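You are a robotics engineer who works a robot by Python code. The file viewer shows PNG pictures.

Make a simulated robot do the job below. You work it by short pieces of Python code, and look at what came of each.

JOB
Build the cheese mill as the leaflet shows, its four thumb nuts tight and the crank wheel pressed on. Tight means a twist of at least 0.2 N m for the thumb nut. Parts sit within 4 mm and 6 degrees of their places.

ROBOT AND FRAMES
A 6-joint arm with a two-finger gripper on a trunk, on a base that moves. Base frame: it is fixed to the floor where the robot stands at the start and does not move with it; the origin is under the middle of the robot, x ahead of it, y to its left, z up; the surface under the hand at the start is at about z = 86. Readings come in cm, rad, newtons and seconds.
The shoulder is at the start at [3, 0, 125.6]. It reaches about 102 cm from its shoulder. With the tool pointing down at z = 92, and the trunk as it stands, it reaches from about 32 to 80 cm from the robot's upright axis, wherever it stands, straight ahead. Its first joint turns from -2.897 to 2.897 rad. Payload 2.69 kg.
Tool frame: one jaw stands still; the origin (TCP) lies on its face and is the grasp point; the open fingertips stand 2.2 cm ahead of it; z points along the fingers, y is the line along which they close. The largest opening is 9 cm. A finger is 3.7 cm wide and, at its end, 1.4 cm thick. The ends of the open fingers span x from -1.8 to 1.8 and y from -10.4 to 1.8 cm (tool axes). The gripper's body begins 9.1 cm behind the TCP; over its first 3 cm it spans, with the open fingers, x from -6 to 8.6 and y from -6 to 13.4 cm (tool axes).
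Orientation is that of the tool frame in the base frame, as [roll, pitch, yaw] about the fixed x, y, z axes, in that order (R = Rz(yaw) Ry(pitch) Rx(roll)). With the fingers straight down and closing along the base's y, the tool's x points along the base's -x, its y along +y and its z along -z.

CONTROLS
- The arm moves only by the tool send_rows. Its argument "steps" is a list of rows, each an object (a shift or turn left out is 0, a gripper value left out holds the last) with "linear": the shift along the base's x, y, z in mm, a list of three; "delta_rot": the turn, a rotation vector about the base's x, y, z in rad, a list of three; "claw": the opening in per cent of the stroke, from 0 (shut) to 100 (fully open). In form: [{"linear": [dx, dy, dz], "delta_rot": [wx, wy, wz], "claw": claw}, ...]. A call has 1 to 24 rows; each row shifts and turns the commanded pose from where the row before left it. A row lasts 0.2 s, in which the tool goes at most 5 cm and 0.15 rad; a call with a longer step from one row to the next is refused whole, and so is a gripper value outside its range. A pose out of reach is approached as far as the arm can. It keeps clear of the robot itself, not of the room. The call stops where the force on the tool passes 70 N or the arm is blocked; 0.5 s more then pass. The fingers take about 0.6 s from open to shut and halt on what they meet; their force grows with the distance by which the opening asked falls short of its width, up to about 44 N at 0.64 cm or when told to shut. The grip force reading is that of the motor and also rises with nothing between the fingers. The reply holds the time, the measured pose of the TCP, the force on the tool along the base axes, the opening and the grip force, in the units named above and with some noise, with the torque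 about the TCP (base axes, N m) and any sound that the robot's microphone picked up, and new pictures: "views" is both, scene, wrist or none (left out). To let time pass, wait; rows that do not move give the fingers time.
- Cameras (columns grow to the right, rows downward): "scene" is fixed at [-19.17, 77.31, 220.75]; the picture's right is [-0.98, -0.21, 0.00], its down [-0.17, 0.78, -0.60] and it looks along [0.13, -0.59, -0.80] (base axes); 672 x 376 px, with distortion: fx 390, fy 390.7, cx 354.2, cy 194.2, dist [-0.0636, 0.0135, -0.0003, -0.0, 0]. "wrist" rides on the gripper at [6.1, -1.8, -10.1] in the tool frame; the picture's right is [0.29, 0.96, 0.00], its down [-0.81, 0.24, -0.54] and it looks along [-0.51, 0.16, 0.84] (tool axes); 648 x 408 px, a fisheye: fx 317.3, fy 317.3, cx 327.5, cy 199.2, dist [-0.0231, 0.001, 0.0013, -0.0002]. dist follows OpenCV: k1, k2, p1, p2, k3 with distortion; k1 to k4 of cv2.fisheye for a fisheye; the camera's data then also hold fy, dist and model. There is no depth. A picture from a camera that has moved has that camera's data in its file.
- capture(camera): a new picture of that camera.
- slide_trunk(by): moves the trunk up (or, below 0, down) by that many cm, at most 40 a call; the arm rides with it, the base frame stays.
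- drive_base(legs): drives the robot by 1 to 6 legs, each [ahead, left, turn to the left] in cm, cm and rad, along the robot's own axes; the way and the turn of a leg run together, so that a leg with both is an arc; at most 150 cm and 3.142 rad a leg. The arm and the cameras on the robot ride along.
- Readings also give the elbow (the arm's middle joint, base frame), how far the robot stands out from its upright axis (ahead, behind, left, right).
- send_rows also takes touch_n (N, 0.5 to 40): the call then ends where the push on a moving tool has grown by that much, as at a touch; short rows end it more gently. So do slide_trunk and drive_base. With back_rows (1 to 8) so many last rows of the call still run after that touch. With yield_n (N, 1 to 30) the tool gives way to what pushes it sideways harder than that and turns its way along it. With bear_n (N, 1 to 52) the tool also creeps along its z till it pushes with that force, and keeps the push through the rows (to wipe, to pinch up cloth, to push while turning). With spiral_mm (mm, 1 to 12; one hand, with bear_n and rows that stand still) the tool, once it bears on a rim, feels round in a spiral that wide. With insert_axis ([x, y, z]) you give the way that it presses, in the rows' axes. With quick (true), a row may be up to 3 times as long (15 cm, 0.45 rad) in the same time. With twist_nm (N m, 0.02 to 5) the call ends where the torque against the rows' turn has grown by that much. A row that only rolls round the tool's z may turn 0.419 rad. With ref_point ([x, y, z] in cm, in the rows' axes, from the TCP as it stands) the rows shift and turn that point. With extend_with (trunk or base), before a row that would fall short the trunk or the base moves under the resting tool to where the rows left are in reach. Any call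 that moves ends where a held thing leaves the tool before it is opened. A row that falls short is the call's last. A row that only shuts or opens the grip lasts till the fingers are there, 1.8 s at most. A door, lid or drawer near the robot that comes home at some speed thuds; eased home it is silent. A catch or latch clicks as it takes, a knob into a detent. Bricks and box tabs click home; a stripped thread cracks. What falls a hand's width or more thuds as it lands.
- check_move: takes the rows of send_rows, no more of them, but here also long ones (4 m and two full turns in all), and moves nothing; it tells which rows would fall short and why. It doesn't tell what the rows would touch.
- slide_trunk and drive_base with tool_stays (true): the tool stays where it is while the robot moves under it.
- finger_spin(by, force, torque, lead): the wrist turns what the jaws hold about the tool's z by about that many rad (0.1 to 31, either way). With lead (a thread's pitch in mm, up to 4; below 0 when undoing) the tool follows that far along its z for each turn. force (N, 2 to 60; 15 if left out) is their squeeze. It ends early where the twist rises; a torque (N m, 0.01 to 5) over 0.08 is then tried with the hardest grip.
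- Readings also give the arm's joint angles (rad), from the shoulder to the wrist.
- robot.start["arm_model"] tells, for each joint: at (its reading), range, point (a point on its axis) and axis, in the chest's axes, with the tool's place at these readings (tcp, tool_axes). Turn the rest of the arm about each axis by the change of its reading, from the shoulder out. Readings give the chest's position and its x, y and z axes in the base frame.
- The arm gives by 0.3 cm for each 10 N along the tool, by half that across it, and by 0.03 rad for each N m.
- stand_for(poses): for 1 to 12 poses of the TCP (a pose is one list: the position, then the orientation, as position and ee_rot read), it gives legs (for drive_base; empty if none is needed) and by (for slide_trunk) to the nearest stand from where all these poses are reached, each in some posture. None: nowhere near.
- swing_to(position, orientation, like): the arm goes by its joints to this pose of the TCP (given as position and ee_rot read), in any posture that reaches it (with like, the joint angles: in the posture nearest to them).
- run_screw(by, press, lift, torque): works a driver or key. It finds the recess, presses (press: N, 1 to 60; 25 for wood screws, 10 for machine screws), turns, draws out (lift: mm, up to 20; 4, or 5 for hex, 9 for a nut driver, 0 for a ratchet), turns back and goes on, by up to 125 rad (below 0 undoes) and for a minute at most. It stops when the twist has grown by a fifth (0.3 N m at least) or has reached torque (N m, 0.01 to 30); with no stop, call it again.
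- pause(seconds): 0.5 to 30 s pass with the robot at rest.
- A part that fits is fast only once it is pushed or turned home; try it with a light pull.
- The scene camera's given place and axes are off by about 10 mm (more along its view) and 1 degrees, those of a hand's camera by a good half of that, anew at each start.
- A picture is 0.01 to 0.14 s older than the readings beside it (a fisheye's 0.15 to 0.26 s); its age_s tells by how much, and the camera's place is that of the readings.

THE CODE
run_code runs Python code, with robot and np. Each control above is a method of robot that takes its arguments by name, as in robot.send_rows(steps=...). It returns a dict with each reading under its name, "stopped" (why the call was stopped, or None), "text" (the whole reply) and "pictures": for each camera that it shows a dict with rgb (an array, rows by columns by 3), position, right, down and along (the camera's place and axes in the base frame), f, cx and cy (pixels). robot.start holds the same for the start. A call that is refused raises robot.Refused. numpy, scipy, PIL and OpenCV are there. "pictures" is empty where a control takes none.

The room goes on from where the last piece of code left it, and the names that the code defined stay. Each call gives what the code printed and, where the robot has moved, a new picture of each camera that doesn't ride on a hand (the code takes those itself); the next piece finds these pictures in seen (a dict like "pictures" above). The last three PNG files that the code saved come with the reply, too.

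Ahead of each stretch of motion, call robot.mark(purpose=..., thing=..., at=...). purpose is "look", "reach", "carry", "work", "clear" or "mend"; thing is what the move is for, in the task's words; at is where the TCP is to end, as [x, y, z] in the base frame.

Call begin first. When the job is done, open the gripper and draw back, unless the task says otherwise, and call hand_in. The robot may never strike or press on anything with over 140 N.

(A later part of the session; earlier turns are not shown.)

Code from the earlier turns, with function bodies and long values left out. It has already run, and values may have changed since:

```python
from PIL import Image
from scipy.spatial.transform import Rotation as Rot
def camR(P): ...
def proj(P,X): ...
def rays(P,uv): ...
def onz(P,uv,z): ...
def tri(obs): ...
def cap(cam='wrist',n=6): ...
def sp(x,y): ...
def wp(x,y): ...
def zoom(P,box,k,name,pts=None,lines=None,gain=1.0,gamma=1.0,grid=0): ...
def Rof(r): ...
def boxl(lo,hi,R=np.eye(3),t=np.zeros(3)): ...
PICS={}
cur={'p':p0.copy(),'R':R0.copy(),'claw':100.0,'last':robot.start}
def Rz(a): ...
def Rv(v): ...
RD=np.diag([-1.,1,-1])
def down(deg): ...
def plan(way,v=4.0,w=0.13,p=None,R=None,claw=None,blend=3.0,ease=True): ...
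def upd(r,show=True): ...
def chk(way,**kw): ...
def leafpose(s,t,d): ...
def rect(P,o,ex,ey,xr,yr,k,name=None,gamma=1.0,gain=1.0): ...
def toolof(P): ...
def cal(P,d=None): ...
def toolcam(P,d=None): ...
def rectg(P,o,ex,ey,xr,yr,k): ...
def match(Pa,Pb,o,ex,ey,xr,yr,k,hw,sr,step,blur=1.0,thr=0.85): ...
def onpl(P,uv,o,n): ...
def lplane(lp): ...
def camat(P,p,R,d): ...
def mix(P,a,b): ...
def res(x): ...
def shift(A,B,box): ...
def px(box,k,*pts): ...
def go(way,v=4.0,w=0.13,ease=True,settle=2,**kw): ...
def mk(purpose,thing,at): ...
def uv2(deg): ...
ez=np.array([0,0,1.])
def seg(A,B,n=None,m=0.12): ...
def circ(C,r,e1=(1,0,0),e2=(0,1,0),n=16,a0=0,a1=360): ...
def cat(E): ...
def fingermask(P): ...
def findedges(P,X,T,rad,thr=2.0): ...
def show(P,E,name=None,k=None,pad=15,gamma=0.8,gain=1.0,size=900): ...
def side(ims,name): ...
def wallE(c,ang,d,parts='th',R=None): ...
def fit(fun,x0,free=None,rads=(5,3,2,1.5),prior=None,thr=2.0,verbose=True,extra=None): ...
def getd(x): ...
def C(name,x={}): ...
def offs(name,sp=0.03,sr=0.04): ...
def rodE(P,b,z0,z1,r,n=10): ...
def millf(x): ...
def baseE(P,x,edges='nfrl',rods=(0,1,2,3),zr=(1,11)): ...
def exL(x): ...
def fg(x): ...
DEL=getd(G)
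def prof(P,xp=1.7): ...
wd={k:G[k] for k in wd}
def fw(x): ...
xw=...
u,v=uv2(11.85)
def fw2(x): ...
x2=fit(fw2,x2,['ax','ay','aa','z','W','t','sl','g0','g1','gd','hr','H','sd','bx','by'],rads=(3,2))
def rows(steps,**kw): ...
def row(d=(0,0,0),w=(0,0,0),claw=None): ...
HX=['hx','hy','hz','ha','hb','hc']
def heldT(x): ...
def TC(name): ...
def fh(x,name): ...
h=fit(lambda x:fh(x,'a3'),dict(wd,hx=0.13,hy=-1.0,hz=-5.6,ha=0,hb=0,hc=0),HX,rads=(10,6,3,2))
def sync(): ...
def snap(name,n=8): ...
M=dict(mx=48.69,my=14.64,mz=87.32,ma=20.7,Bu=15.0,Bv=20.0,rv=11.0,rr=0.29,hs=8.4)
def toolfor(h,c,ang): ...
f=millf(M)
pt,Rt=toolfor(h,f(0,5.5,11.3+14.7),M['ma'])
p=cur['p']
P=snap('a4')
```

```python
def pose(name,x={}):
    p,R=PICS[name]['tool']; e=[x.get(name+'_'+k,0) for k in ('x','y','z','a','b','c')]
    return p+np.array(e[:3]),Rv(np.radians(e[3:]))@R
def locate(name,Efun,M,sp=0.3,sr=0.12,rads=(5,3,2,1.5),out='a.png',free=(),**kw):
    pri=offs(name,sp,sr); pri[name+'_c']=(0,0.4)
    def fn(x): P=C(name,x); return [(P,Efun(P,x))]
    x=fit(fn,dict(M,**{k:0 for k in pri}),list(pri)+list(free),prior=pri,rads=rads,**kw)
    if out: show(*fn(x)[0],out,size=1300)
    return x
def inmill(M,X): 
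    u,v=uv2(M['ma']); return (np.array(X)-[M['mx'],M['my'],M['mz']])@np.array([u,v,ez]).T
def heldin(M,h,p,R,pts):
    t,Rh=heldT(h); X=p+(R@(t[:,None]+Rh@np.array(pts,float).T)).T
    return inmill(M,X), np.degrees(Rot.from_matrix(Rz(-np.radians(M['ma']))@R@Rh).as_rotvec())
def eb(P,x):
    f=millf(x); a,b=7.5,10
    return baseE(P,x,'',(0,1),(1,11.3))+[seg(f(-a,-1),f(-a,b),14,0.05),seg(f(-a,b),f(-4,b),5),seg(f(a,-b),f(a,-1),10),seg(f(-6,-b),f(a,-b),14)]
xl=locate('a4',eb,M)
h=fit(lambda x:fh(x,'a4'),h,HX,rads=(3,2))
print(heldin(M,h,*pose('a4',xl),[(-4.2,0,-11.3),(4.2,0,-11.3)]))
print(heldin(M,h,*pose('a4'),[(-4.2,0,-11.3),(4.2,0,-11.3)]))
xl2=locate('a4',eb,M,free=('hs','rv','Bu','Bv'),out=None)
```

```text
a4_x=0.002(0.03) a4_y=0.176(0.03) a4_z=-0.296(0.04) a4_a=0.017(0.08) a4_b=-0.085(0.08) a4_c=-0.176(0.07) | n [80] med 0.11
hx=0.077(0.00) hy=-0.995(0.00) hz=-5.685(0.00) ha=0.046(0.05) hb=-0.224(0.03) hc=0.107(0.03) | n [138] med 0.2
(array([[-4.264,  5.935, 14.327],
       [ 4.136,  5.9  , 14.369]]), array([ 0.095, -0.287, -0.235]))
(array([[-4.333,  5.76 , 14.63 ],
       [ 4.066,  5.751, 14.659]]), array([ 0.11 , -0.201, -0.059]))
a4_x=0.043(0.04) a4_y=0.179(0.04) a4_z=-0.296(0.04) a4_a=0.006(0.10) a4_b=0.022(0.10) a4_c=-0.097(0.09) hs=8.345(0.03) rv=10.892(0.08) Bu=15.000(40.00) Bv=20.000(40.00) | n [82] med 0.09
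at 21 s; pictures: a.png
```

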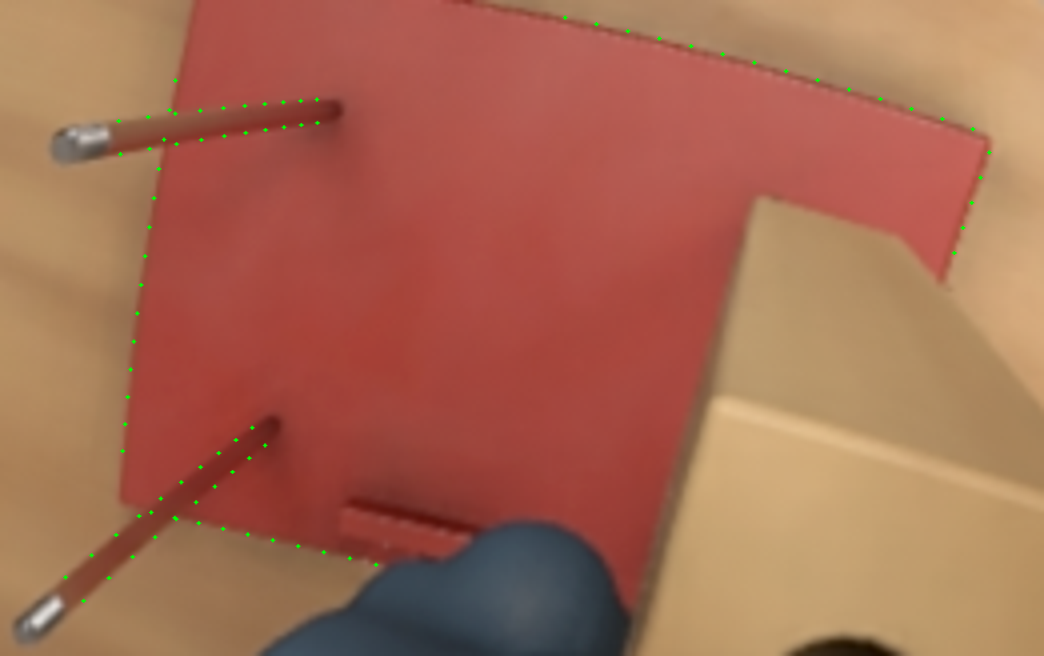

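```python
def hgt(P,uv,b):
    r=rays(P,uv)[0]; d=np.array(b[:2])-P['position'][:2]; t=d@r[:2]/(r[:2]@r[:2]); return P['position'][2]+t*r[2]
P=C('a4',xl); f=millf(M)
print(hgt(P,(299/2-.25,72/2-.25),f(-4.2,-5.5))-M['mz'],hgt(P,(280/2-.25,315/2-.25),f(4.2,-5.5))-M['mz'])
def corr(M,h,name,xl,cm,dang=0):
    "target tool pose (in reading coords) that puts the held frame at mill coords cm"
    p,R=pose(name,xl); pt,Rt=toolfor(h,millf(M)(*cm),M['ma']+dang)
    dR=Rt@R.T; return cur['p']+(pt-p), dR@cur['R']
pt,Rt=corr(M,h,'a4',xl,(0,5.5,11.3+13.5)); print(pt-cur['p'])
```

```text
12.857925362410853 12.911443171412643
[ 0.227 -0.351 -0.85 ]
at 21 s; pictures: none, as the robot has not moved
```

```python
pt,Rt=corr(M,h,'a4',xl,(0,5.5,11.3+13.35))
go([(pt,Rt)],v=0.5)
P=snap('a5'); xl=locate('a5',eb,M)
print(heldin(M,h,*pose('a5',xl),[(-4.2,0,-11.3),(4.2,0,-11.3)]))
```

```text
t 22.3 p [46.47, 20.36, 106.82] rot [-3.138, -0.009, -2.774] F [-0.2, 0.3, -1.3] T [0.02, -0.03, 0.03] w 1.91 ff 43.7 stop None
    mean force: [-0.08, 0.2, -1.75] | joints allow a turn about the tool's z of: [2.793, -2.967]
    tool [ 46.444  20.42  106.791] err [ 0.   -0.14  0.21] [-0.3   0.1   0.12] q [-0.442, 0.508, 0.0, 2.025, -0.003, 0.616, 0.077]
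a5_x=0.002(0.03) a5_y=0.129(0.03) a5_z=-0.332(0.03) a5_a=0.094(0.08) a5_b=-0.099(0.08) a5_c=-0.303(0.07) | n [80] med 0.12
(array([[-4.279,  5.304, 13.538],
       [ 4.121,  5.303, 13.515]]), array([-0.182,  0.158, -0.003]))
at 22 s; pictures: scene, a.png
```

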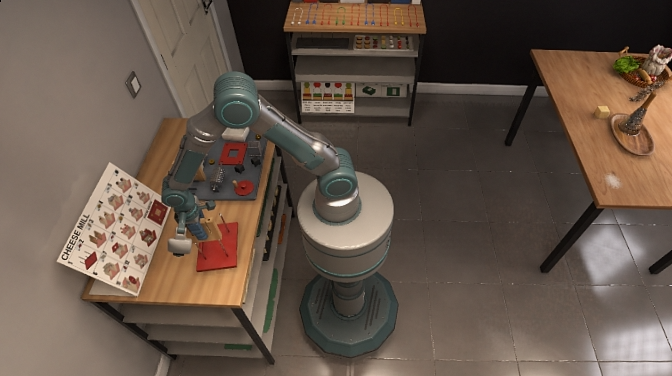

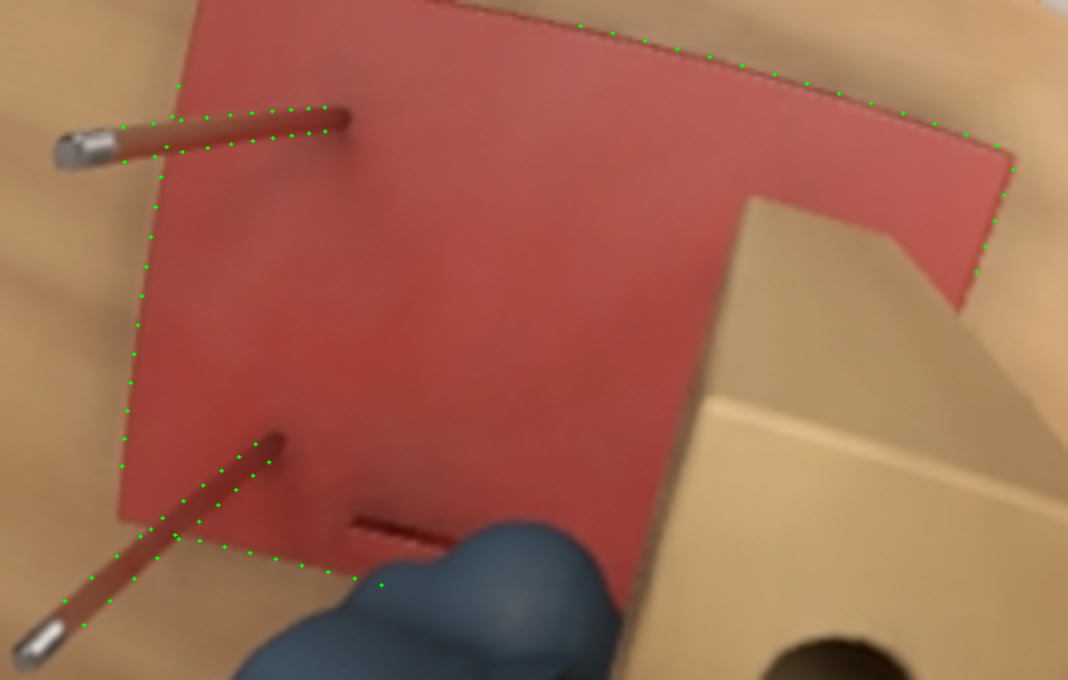

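```python
pt,Rt=corr(M,h,'a5',xl,(0,5.5,11.3+13.1)); print(pt-cur['p'])
go([(pt,Rt)],v=0.17)
P=snap('a6'); xl=locate('a6',eb,M,out=None)
print(heldin(M,h,*pose('a6',xl),[(-4.2,0,-11.3),(4.2,0,-11.3)]))
```

```text
[-0.004  0.19  -0.423]
t 23.6 p [46.47, 20.59, 106.25] rot [-3.138, -0.009, -2.774] F [-0.5, 0.6, -1.4] T [0.03, 0.02, 0.01] w 1.91 ff 43.7 stop None
    mean force: [-0.11, 0.04, -0.72] | joints allow a turn about the tool's z of: [2.793, -2.967]
    tool [ 46.527  20.599 106.2  ] err [ 0.09 -0.01 -0.17] [-0.24  0.08 -0.04] q [-0.445, 0.518, 0.0, 2.021, -0.003, 0.607, 0.08]
a6_x=-0.029(0.03) a6_y=0.162(0.03) a6_z=-0.129(0.03) a6_a=0.013(0.08) a6_b=-0.031(0.08) a6_c=-0.170(0.07) | n [81] med 0.09
(array([[-4.163,  5.469, 13.158],
       [ 4.237,  5.483, 13.121]]), array([-0.249,  0.254,  0.092]))
at 24 s; pictures: scene
```

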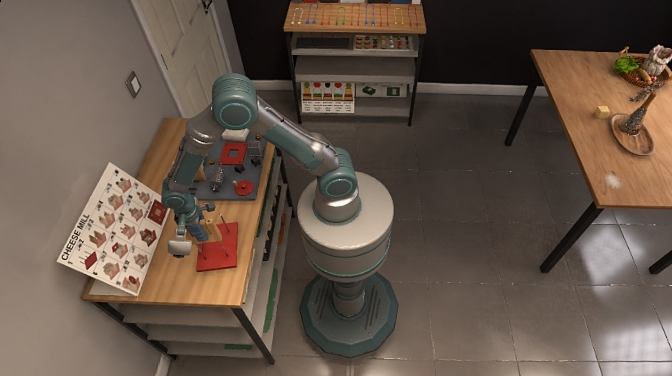

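```python
r=rows([row((0,0,-0.3))]*3+[row((0,0,-0.5))]*3,touch_n=6)
if not r['stopped']:
    r=rows([row((0,0,-1.0))]*10,touch_n=8)
P=snap('a7'); zoom(P,(0,0,648,408),2,'a.png',gamma=0.8);
```

```text
t 25.1 p [46.52, 20.65, 105.43] rot [-3.14, -0.011, -2.777] F [-1.5, 0.7, -0.8] T [0.07, 0.11, -0.09] w 1.91 ff 43.8 stop stopped in row 5: the force on the tool changed by as much as was asked; the commanded pose now lies on the row's line, as far along as the tool got
    joints allow a turn about the tool's z of: [2.967, -2.967] | stopped in row 5: the force on the tool changed by as much as was asked; the commanded pose now lies on the row's line, as far along as the tool got
    tool [ 46.526  20.698 105.39 ]
at 25 s; pictures: scene, a.png
```

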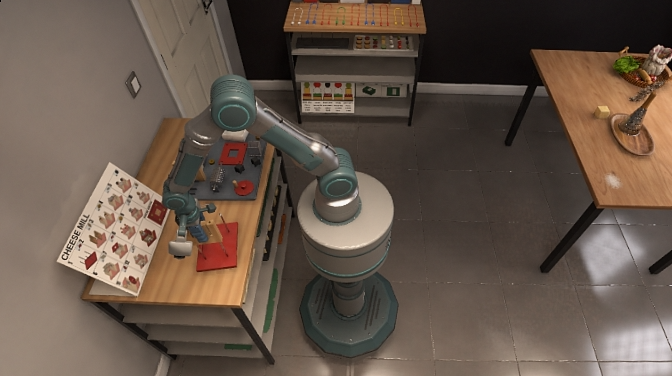

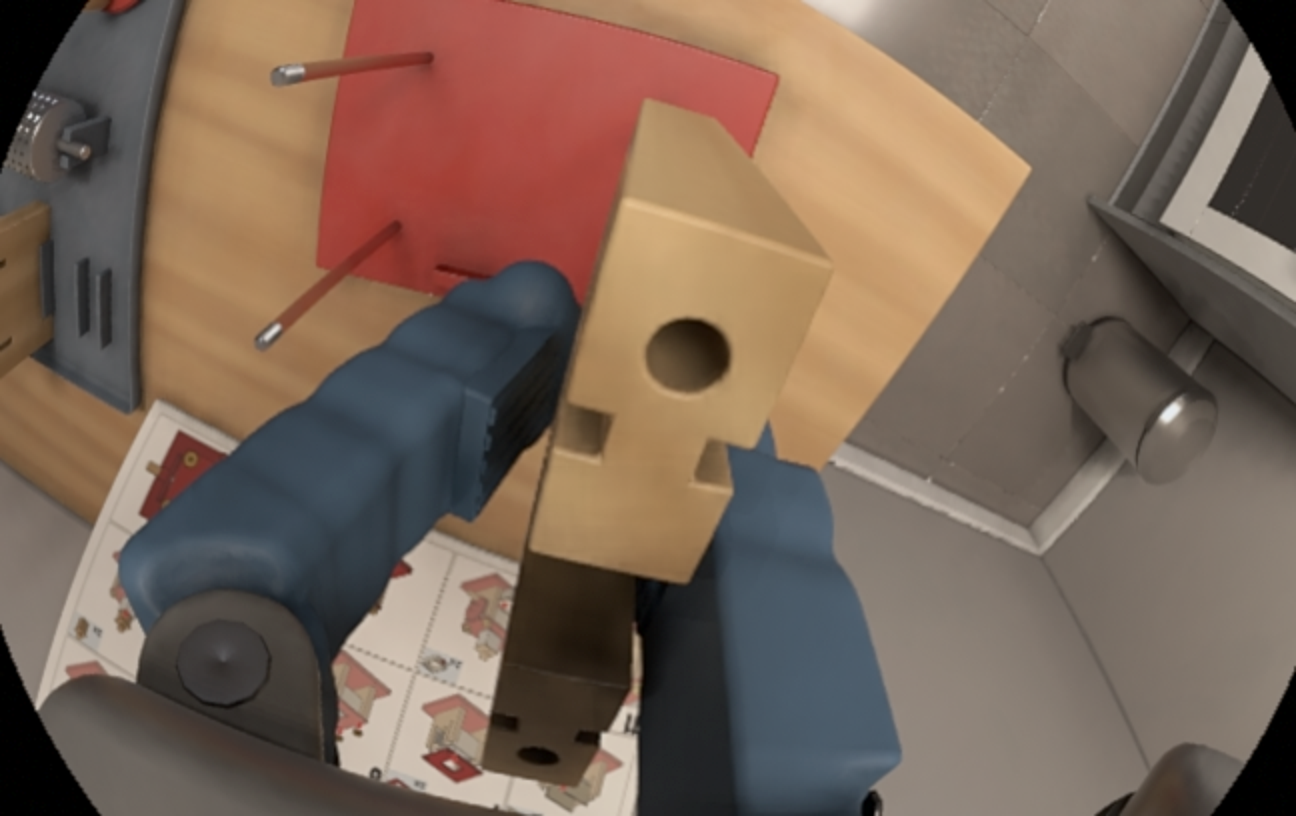

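```python
xl=locate('a7',eb,M,out=None); h=fit(lambda x:fh(x,'a7'),h,HX,rads=(3,2))
print(heldin(M,h,*pose('a7',xl),[(-4.2,0,-11.3),(4.2,0,-11.3)]))
```

```text
a7_x=0.016(0.02) a7_y=0.009(0.03) a7_z=-0.184(0.03) a7_a=0.059(0.08) a7_b=-0.095(0.08) a7_c=-0.187(0.06) | n [81] med 0.1
hx=0.081(0.00) hy=-1.000(0.00) hz=-5.685(0.00) ha=-0.015(0.05) hb=-0.247(0.03) hc=0.177(0.03) | n [138] med 0.18
(array([[-4.151,  5.452, 12.294],
       [ 4.249,  5.425, 12.25 ]]), array([ 0.032,  0.298, -0.187]))
at 25 s; pictures: none, as the robot has not moved
```

```python
u,v=uv2(M['ma'])
r=rows([row(-u*0.06+v*0.06-ez*0.2),row(-ez*0.4),row(-ez*0.5),row(-ez*0.5),row(-ez*0.5)],touch_n=10)
```

```text
t 26.2 p [46.51, 20.66, 105.43] rot [-3.138, -0.01, -2.776] F [-0.4, 1.6, -1.0] T [0.07, 0.07, -0.05] w 1.91 ff 43.4 stop stopped in row 3: the force on the tool changed by as much as was asked; the commanded pose now lies on the row's line, as far along as the tool got
    joints allow a turn about the tool's z of: [2.793, -2.967] | stopped in row 3: the force on the tool changed by as much as was asked; the commanded pose now lies on the row's line, as far along as the tool got
    tool [ 46.513  20.703 105.392]
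at 26 s; pictures: scene
```

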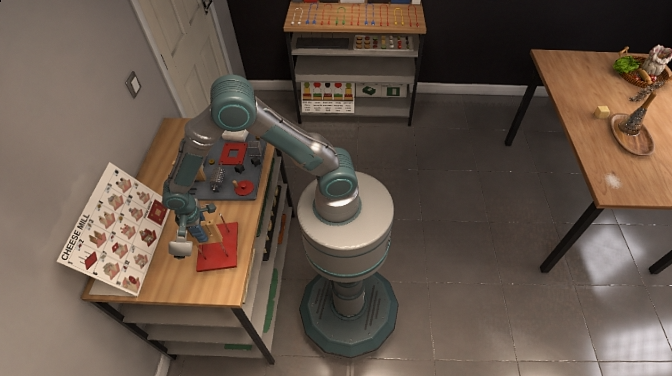

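```python
def ft(r):
    import re
    m=re.search(r'mean force: \[(.*?)\]',r['text']); F=np.array(eval('['+m.group(1)+']')) if m else np.array(r['force'])
    Rm=Rz(-np.radians(M['ma'])); print('    mill F',Rm@F,'T',Rm@np.array(r['ft_torque'])); return Rm@F,Rm@np.array(r['ft_torque'])
r=rows([row(-ez*0.25),row(),row(),row()]); ft(r)
P=snap('a8'); xl=locate('a8',eb,M,out=None); h=fit(lambda x:fh(x,'a8'),h,HX,rads=(3,2))
print(heldin(M,h,*pose('a8',xl),[(-4.2,0,-11.3),(4.2,0,-11.3)]))
S=cap('scene',8); zoom(S,(175,185,255,280),12,'a.png',gamma=0.8);
```

```text
t 27.1 p [46.48, 20.66, 105.41] rot [-3.138, -0.005, -2.775] F [-3.1, 0.4, 8.1] T [-0.01, 0.0, -0.05] w 1.91 ff 43.3 stop None
    mean force: [-2.75, 0.11, 7.76] | joints allow a turn about the tool's z of: [2.793, -2.967]
    tool [ 46.554  20.587 105.405]
    mill F [-2.534  1.075  7.76 ] T [-0.009  0.004 -0.05 ]
a8_x=-0.059(0.02) a8_y=0.136(0.03) a8_z=-0.216(0.03) a8_a=0.060(0.08) a8_b=-0.079(0.08) a8_c=-0.183(0.06) | n [82] med 0.08
hx=0.081(0.00) hy=-0.999(0.00) hz=-5.687(0.00) ha=-0.028(0.04) hb=-0.247(0.03) hc=0.184(0.03) | n [138] med 0.18
(array([[-4.155,  5.462, 12.256],
       [ 4.245,  5.447, 12.263]]), array([-0.154, -0.043, -0.103]))
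at 27 s; pictures: scene, a.png
```

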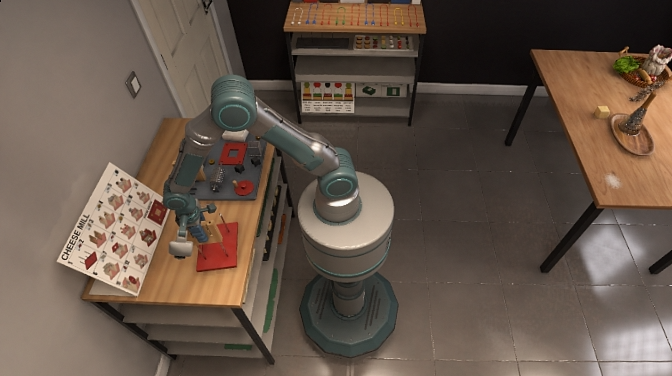

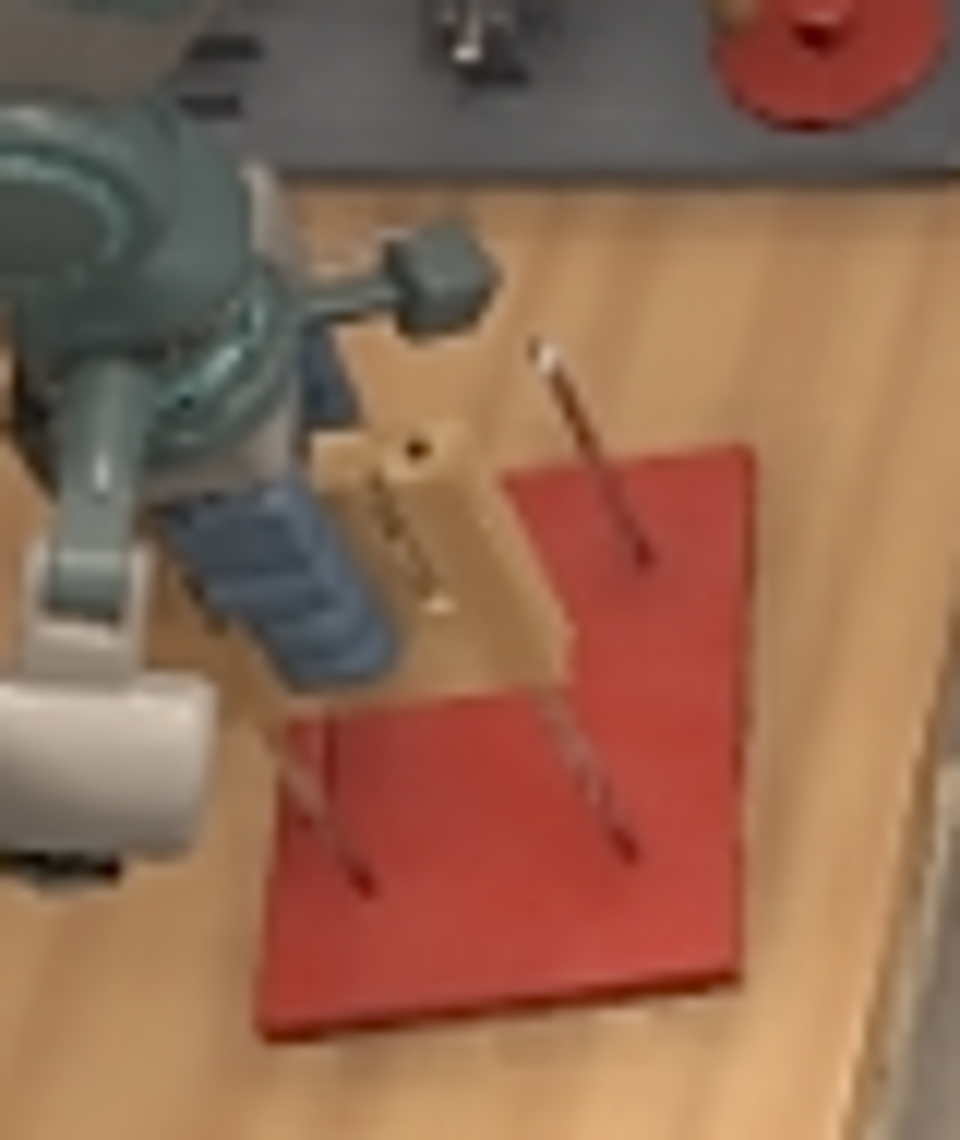

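```python
def fw3(x):
    P=C('a2'); c=np.array([x['bx'],x['by'],x['z']]); uu,vv=uv2(x['ba']); f=lambda a,b,z=0:c+uu*a+vv*b+ez*z; W,t=x['W']/2,x['t']/2
    return [(P,wallE((x['ax'],x['ay'],x['z']),x['aa'],x,'thgLRb')+wallE(c,x['ba'],x,'LRS')+[seg(f(-W,t,-x['H']),f(-3,t,-x['H']),8),seg(f(-W,t),f(-3.4,t),6),seg(f(-W,t),f(-W,-t),6),circ(f(-4.2,0),x['hr'],uu,vv)])]
x3=fit(fw3,dict(x2,H=11.3),['ax','ay','aa','z','W','t','sl','g0','g1','gd','hr','H','sd','bx','by','ba'],rads=(6,3,2))
show(*fw3(x3)[0],'a.png',size=1400)
P=C('a8',xl); f=millf(M)
E=[circ(f(s*4.2,-5.5,12.88),0.3) for s in (-1,1)]+[circ(f(s*4.2,-5.5,12.26),0.3) for s in (-1,1)]+[circ(f(s*4.2,-5.5,0),0.3) for s in (-1,1)]
a=show(P,[E[0],E[2],E[4]],k=12,pad=8); b=show(P,[E[1],E[3],E[5]],k=12,pad=8); side([a,b],'b.png')
```

```text
ax=72.451(0.01) ay=-8.044(0.00) aa=11.907(0.03) z=97.843(0.01) W=10.907(0.01) t=1.947(0.00) sl=2.539(0.01) g0=2.835(0.01) g1=3.381(0.01) gd=0.481(0.01) hr=0.388(0.00) H=11.201(0.04) sd=5.157(0.03) bx=73.924(0.01) by=-14.915(0.01) ba=10.583(0.15) | n [207] med 0.17
at 27 s; pictures: a.png
```

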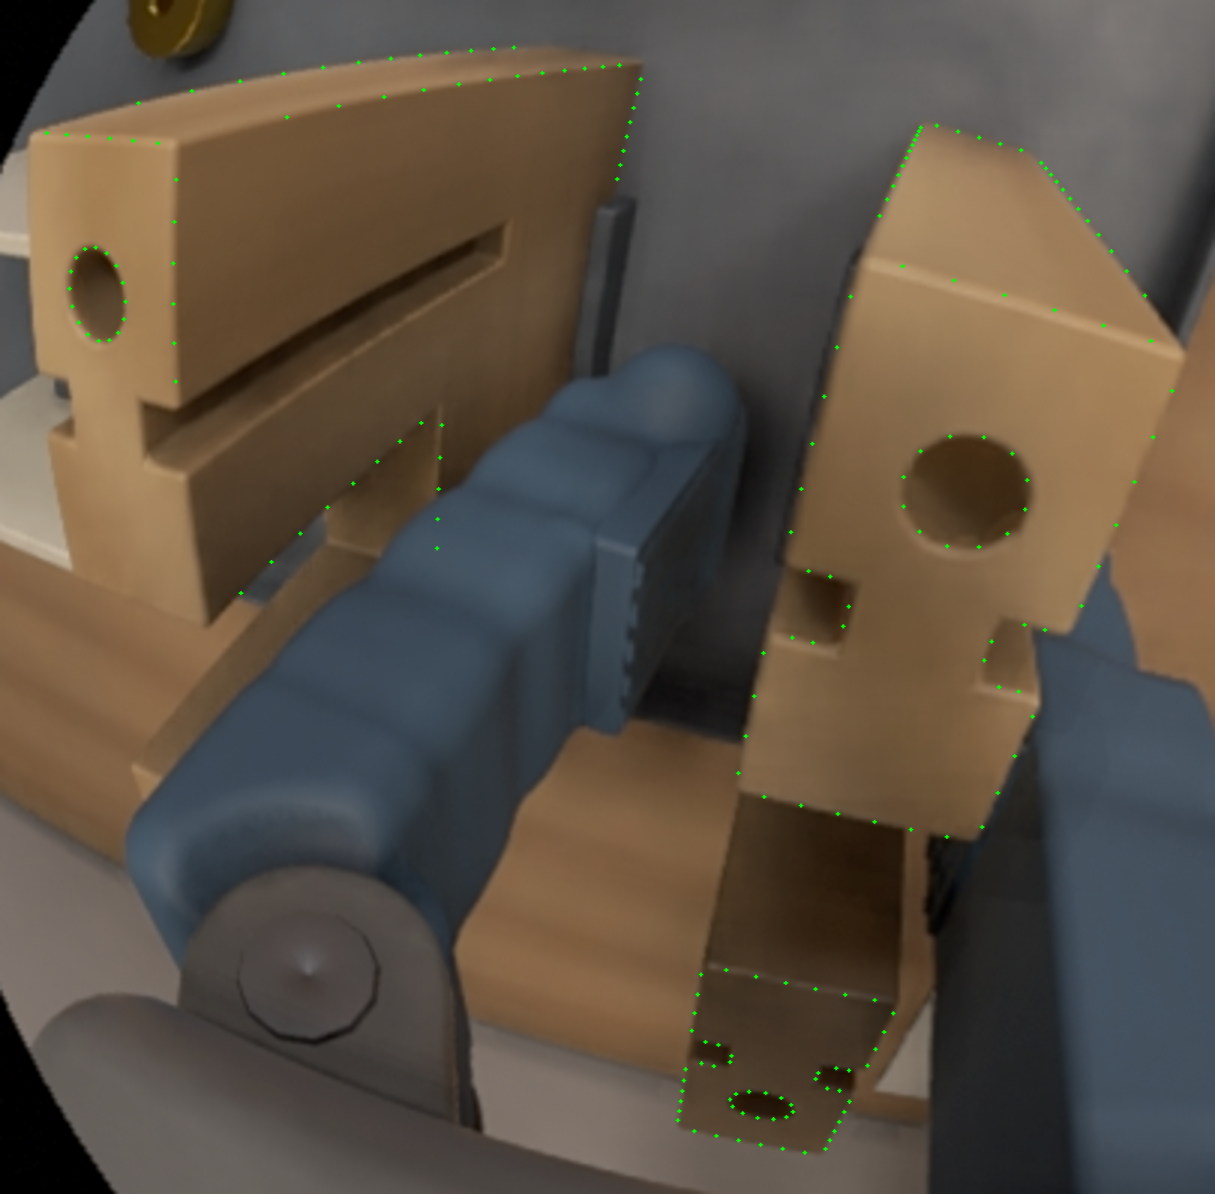

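```python
P=C('a8',xl); f=millf(M)
E=[circ(f(s*4.2,-5.5,12.88),0.3) for s in (-1,1)]+[circ(f(s*4.2,-5.5,12.26),0.3) for s in (-1,1)]
ims=[]
for i in (0,1):
    c=proj(P,f((-4.2,4.2)[i],-5.5,12.3))[0]; box=(c[0]-18,c[1]-15,c[0]+18,c[1]+15)
    ims.append(np.vstack([zoom(P,box,16,None),zoom(P,box,16,None,lines=[E[i][0],(E[i+2][0],(255,0,0))])]))
P=C('w1'); c=proj(P,f(-4.2,-5.5,12.3))[0]; box=(c[0]-18,c[1]-15,c[0]+18,c[1]+15)
ims.append(np.vstack([zoom(P,box,16,None),zoom(P,box,16,None,lines=[E[0][0],(E[2][0],(255,0,0))])]))
side(ims,'tips.png')
```

```text
at 27 s; pictures: tips.png
```

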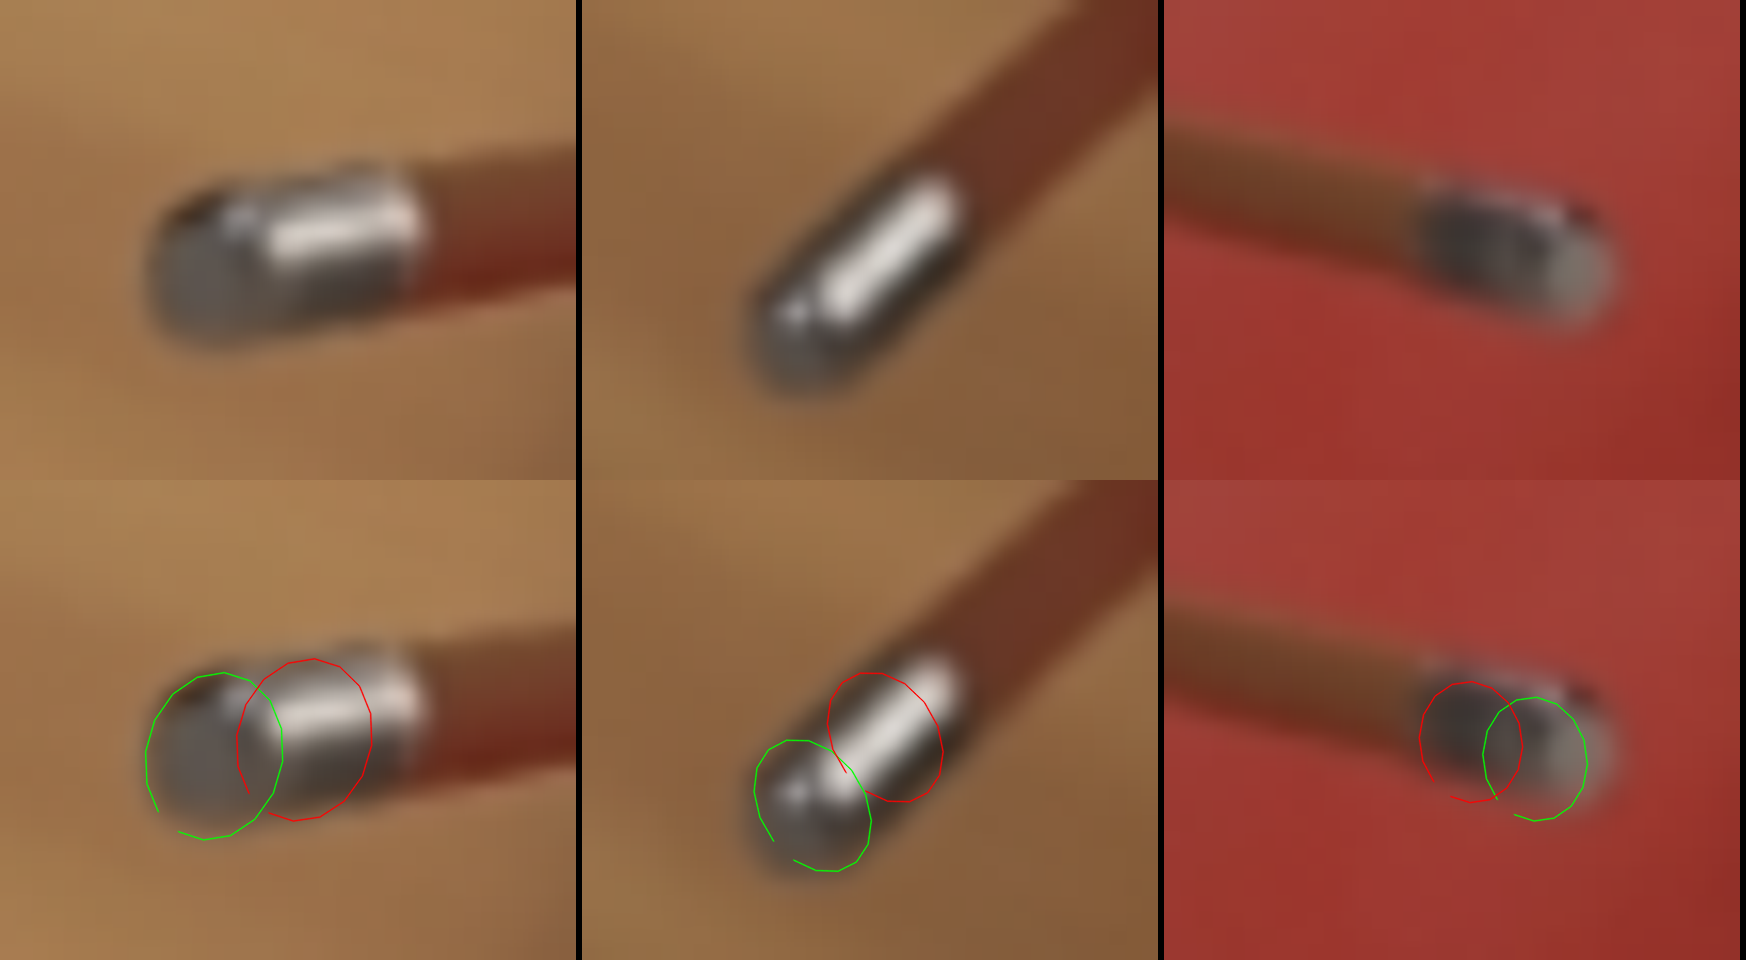

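```python
mk('work','side wall',toolfor(h,f(0,5.5,11.2),M['ma'])[0])
r=rows([row(),row()],bear_n=12,spiral_mm=2); ft(r)
P=snap('a9'); zoom(P,(0,0,648,408),2,'a.png',gamma=0.8);
```

```text
t 36.9 p [46.35, 20.74, 97.04] rot [-3.135, -0.009, -2.763] F [-0.3, -0.8, -1.8] T [0.05, 0.0, 0.03] w 1.91 ff 43.1 stop None
    mean force: [-0.08, 0.37, 0.39] | joints allow a turn about the tool's z of: [2.967, -2.967] | the tool went since the first touch: [-0.17, 0.04, -8.3]
    tool [46.339 20.721 97.084]
    mill F [0.056 0.374 0.39 ] T [ 0.047 -0.018  0.03 ]
at 37 s; pictures: scene, a.png
```

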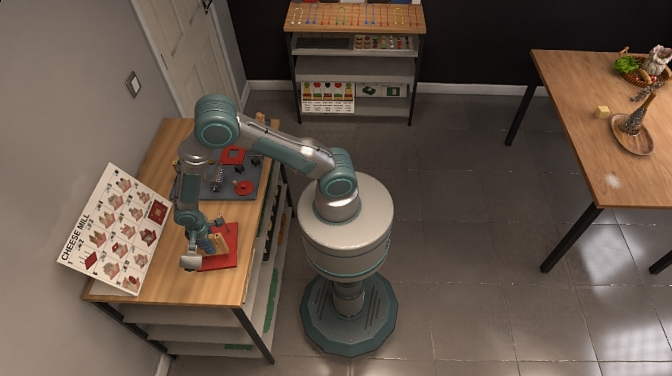

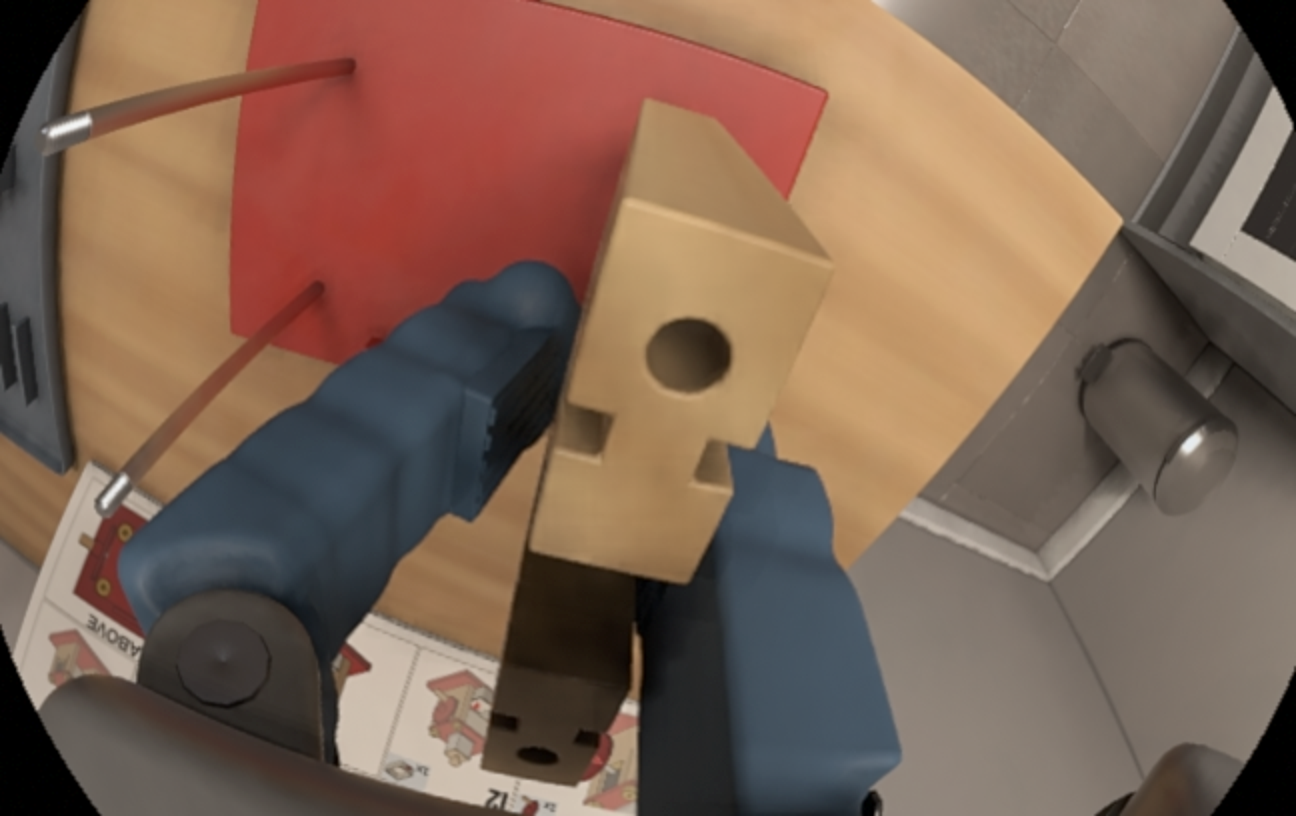

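```python
def eb2(P,x):
    f=millf(x); a,b=7.5,10
    return baseE(P,x,'',(0,1),(1,11.3))+[seg(f(-a,1),f(-a,b),14,0.05),seg(f(-a,b),f(-4,b),5),seg(f(a,-b),f(a,-6),5),seg(f(-5,-b),f(a,-b),14)]
xl=locate('a9',eb2,M,out=None); h=fit(lambda x:fh(x,'a9'),h,HX,rads=(3,2))
print(heldin(M,h,*pose('a9',xl),[(-4.2,0,-11.2),(4.2,0,-11.2)]))
r=rows([row(-ez*0.9)]*3+[row(-ez*0.4)]*5,touch_n=8)
P=snap('a10'); xl=locate('a10',eb2,M,out='a.png'); h=fit(lambda x:fh(x,'a10'),h,HX,rads=(3,2))
print(heldin(M,h,*pose('a10',xl),[(-4.2,0,-11.2),(4.2,0,-11.2)]))
```

```text
a9_x=-0.003(0.01) a9_y=0.018(0.01) a9_z=-0.182(0.02) a9_a=0.142(0.07) a9_b=-0.057(0.06) a9_c=-0.206(0.05) | n [77] med 0.06
hx=0.085(0.00) hy=-1.001(0.00) hz=-5.689(0.00) ha=-0.007(0.05) hb=-0.254(0.03) hc=0.275(0.03) | n [138] med 0.19
(array([[-4.305,  5.47 ,  4.086],
       [ 4.095,  5.544,  4.068]]), array([-0.299,  0.127,  0.502]))
t 39.4 p [46.27, 20.61, 93.58] rot [-3.137, -0.007, -2.766] F [-0.8, 2.0, -0.5] T [0.05, 0.05, -0.05] w 1.91 ff 44.4 stop stopped in row 8: the force on the tool changed by as much as was asked; the commanded pose now lies on the row's line, as far along as the tool got
    joints allow a turn about the tool's z of: [2.967, -2.967] | stopped in row 8: the force on the tool changed by as much as was asked; the commanded pose now lies on the row's line, as far along as the tool got
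    tool [46.338 20.654 93.481]
a10_x=0.027(0.01) a10_y=0.032(0.01) a10_z=-0.171(0.02) a10_a=0.087(0.06) a10_b=0.047(0.06) a10_c=-0.099(0.04) | n [71] med 0.05
hx=0.089(0.00) hy=-1.002(0.00) hz=-5.690(0.00) ha=0.043(0.05) hb=-0.294(0.03) hc=0.287(0.03) | n [133] med 0.15
(array([[-4.296,  5.42 ,  0.491],
       [ 4.104,  5.483,  0.475]]), array([-0.197,  0.114,  0.433]))
at 39 s; pictures: scene, a.png
```

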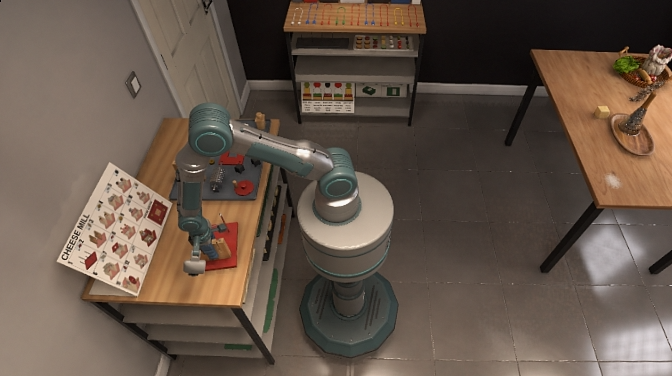

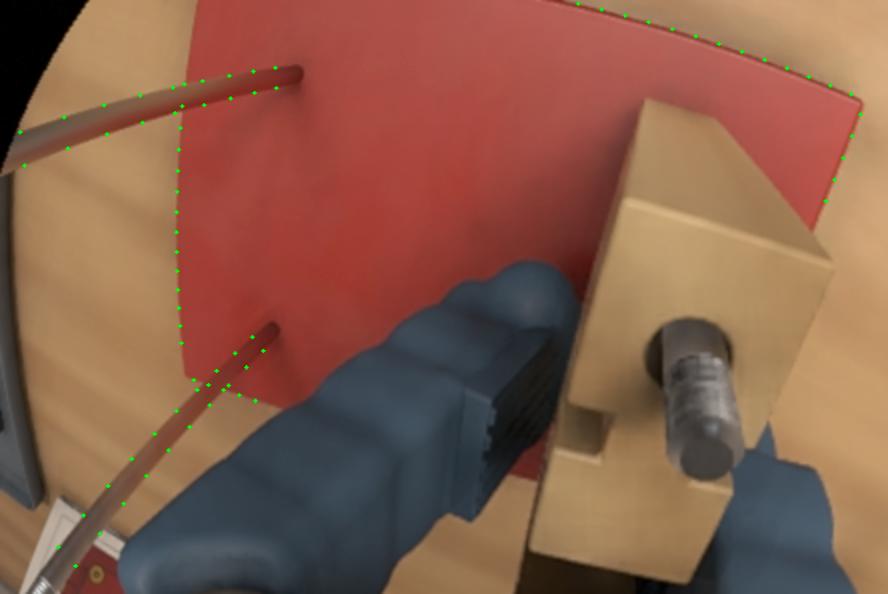

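```python
P=C('a10',xl); f=millf(M)
a=zoom(P,(300,140,400,260),8,None,lines=[circ(f(-4.2,5.5,z),0.3,n=17,a1=359)[0] for z in (11.7,12.95)]+[(circ(f(-4.2,5.5,12.95),0.22,n=17,a1=359)[0],(255,0,0))])
b=zoom(P,(220,320,330,408),8,None,gamma=0.6,lines=[circ(f(4.2,5.5,z),0.3,n=17,a1=359)[0] for z in (11.7,12.95)])
side([a,b],'a.png')
r=rows([row(-ez*0.3),row(),row(),row()]); ft(r)
```

```text
t 40.3 p [46.24, 20.6, 93.58] rot [-3.137, -0.007, -2.766] F [-0.2, 0.9, 4.4] T [0.18, -0.41, -0.07] w 1.91 ff 44.4 stop None
    mean force: [0.14, 1.56, 6.32] | joints allow a turn about the tool's z of: [2.967, -2.967]
    tool [46.306 20.647 93.481]
    mill F [0.682 1.41  6.32 ] T [ 0.023 -0.447 -0.07 ]
at 40 s; pictures: scene, a.png
```

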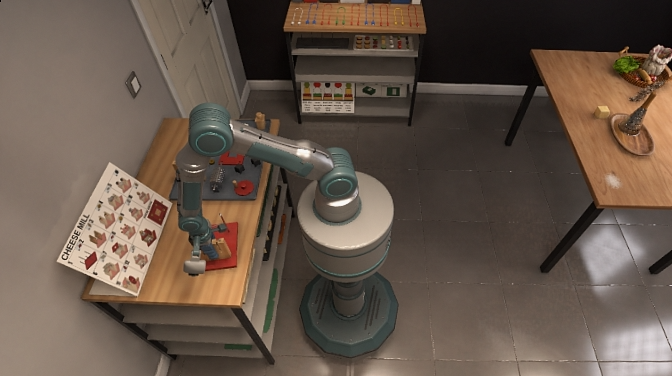

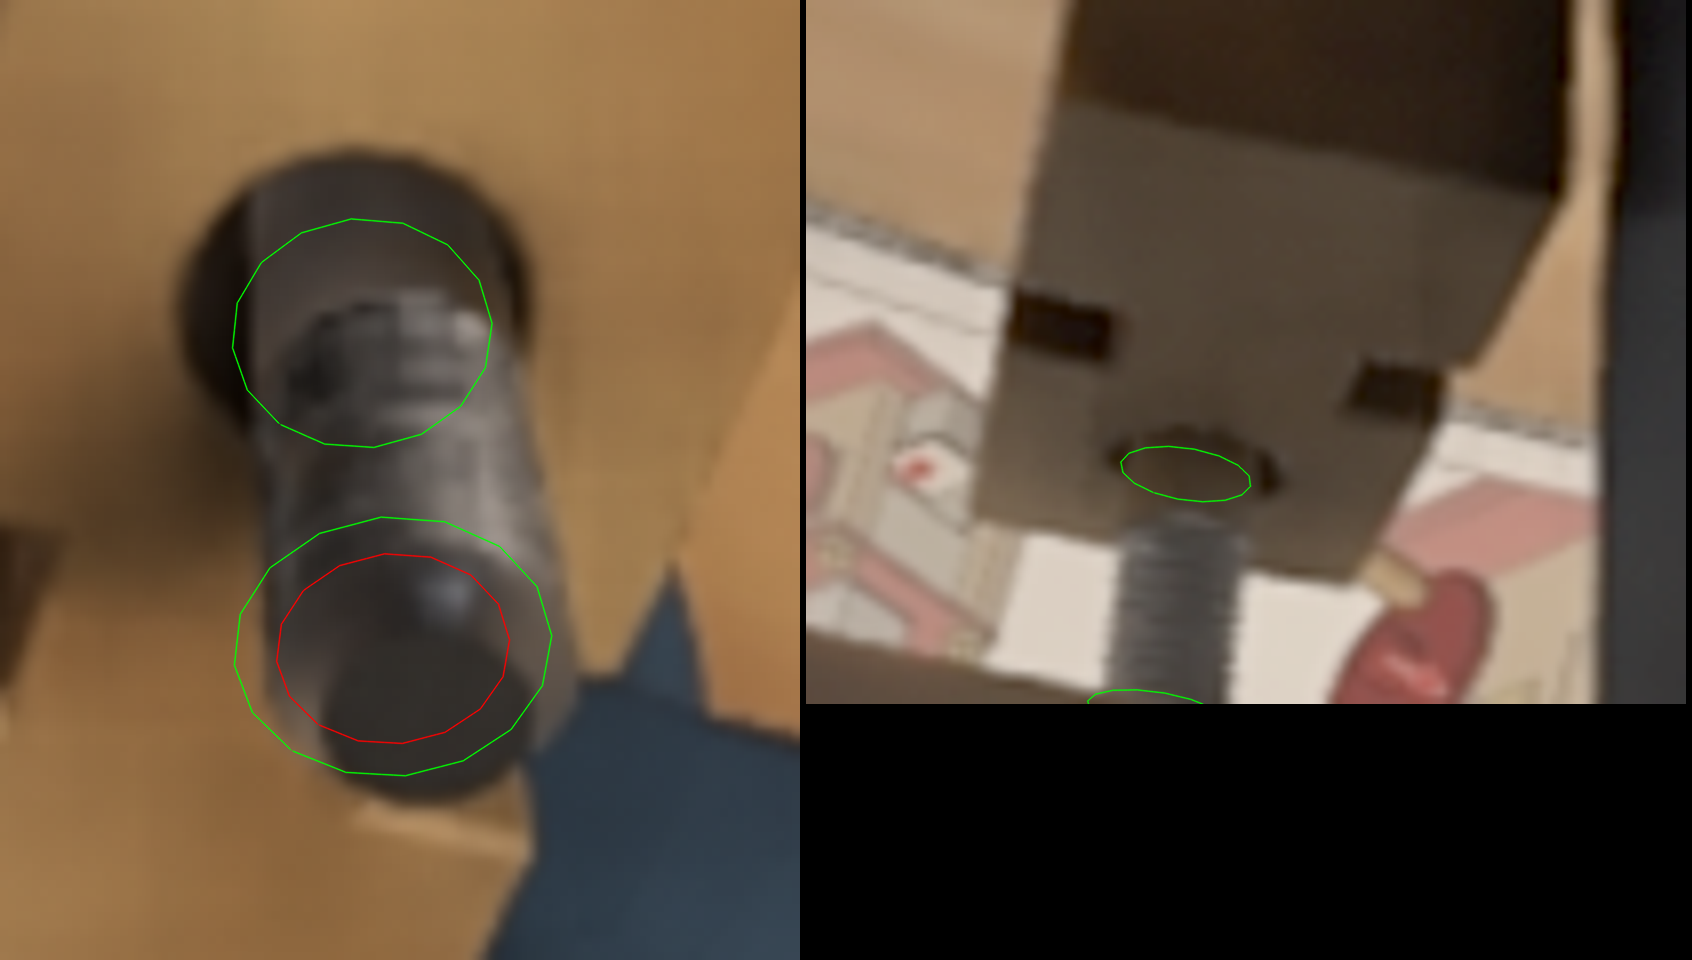

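```python
wd['H']=11.7; h['H']=11.7
for n_ in ('a6','a8','a9','a10'):
    hh=fit(lambda x:fh(x,n_),h,HX,rads=(3,2),verbose=False); xl=locate(n_,eb if n_ in('a6','a8') else eb2,M,out=None,verbose=False)
    print(n_,[round(hh[k],3) for k in HX],*heldin(M,hh,*pose(n_,xl),[(-4.2,0,-11.7),(4.2,0,-11.7)]))
u,v=uv2(M['ma']); p=cur['p'].copy()
mk('clear','side wall',p+ez*11)
rows([row(ez*0.25,claw=30),row(v*0.3,claw=40)])
B=np.array([73.93,-14.85,97.85]); ub,vb=uv2(11.8)
p=cur['p'].copy()
mk('reach','side wall',B+vb*1.3-ez*5.6)
go([(p+ez*11,None),(np.array([56,6,107]),down(16)),(B+vb*1.35+ez*5,down(11.8))])
P=snap('b1'); zoom(P,(0,0,648,408),2,'a.png',gamma=0.8);
```

```text
a6 [0.071, -0.996, -5.679, -0.023, -0.266, 0.137] [[-4.151  5.483 12.749]
 [ 4.249  5.492 12.718]] [-0.18   0.212  0.061]
a8 [0.076, -0.999, -5.682, -0.044, -0.305, 0.186] [[-4.137  5.466 11.847]
 [ 4.263  5.45  11.862]] [-0.137 -0.101 -0.105]
a9 [0.081, -1.0, -5.686, -0.025, -0.31, 0.28] [[-4.291  5.472  3.579]
 [ 4.109  5.545  3.569]] [-0.281  0.07   0.497]
a10 [0.087, -1.002, -5.688, -0.004, -0.349, 0.293] [[-4.283  5.428 -0.015]
 [ 4.117  5.491 -0.023]] [-0.15   0.059  0.427]
t 41.0 p [46.24, 20.78, 93.34] rot [-3.136, -0.017, -2.766] F [0.4, -0.1, 0.1] T [-0.02, 0.01, -0.03] w 3.65 ff 0.0 stop None
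    joints allow a turn about the tool's z of: [2.967, -2.967]
    tool [46.19  20.857 93.366]
t 45.6 p [73.9, -13.37, 103.12] rot [3.137, 0.003, -2.937] F [0.1, 1.0, -0.3] T [-0.03, 0.0, 0.0] w 3.6 ff 0.2 stop None
    mean force: [0.07, -0.07, 0.11] | joints allow a turn about the tool's z of: [3.316, -2.618]
    tool [ 73.968 -13.346 103.16 ] err [0.31 0.18 0.31] [ 0.33 -0.16 -0.02] q [0.188, 1.045, 0.0, 1.045, 0.007, 1.045, -0.398]
at 46 s; pictures: scene, a.png
```

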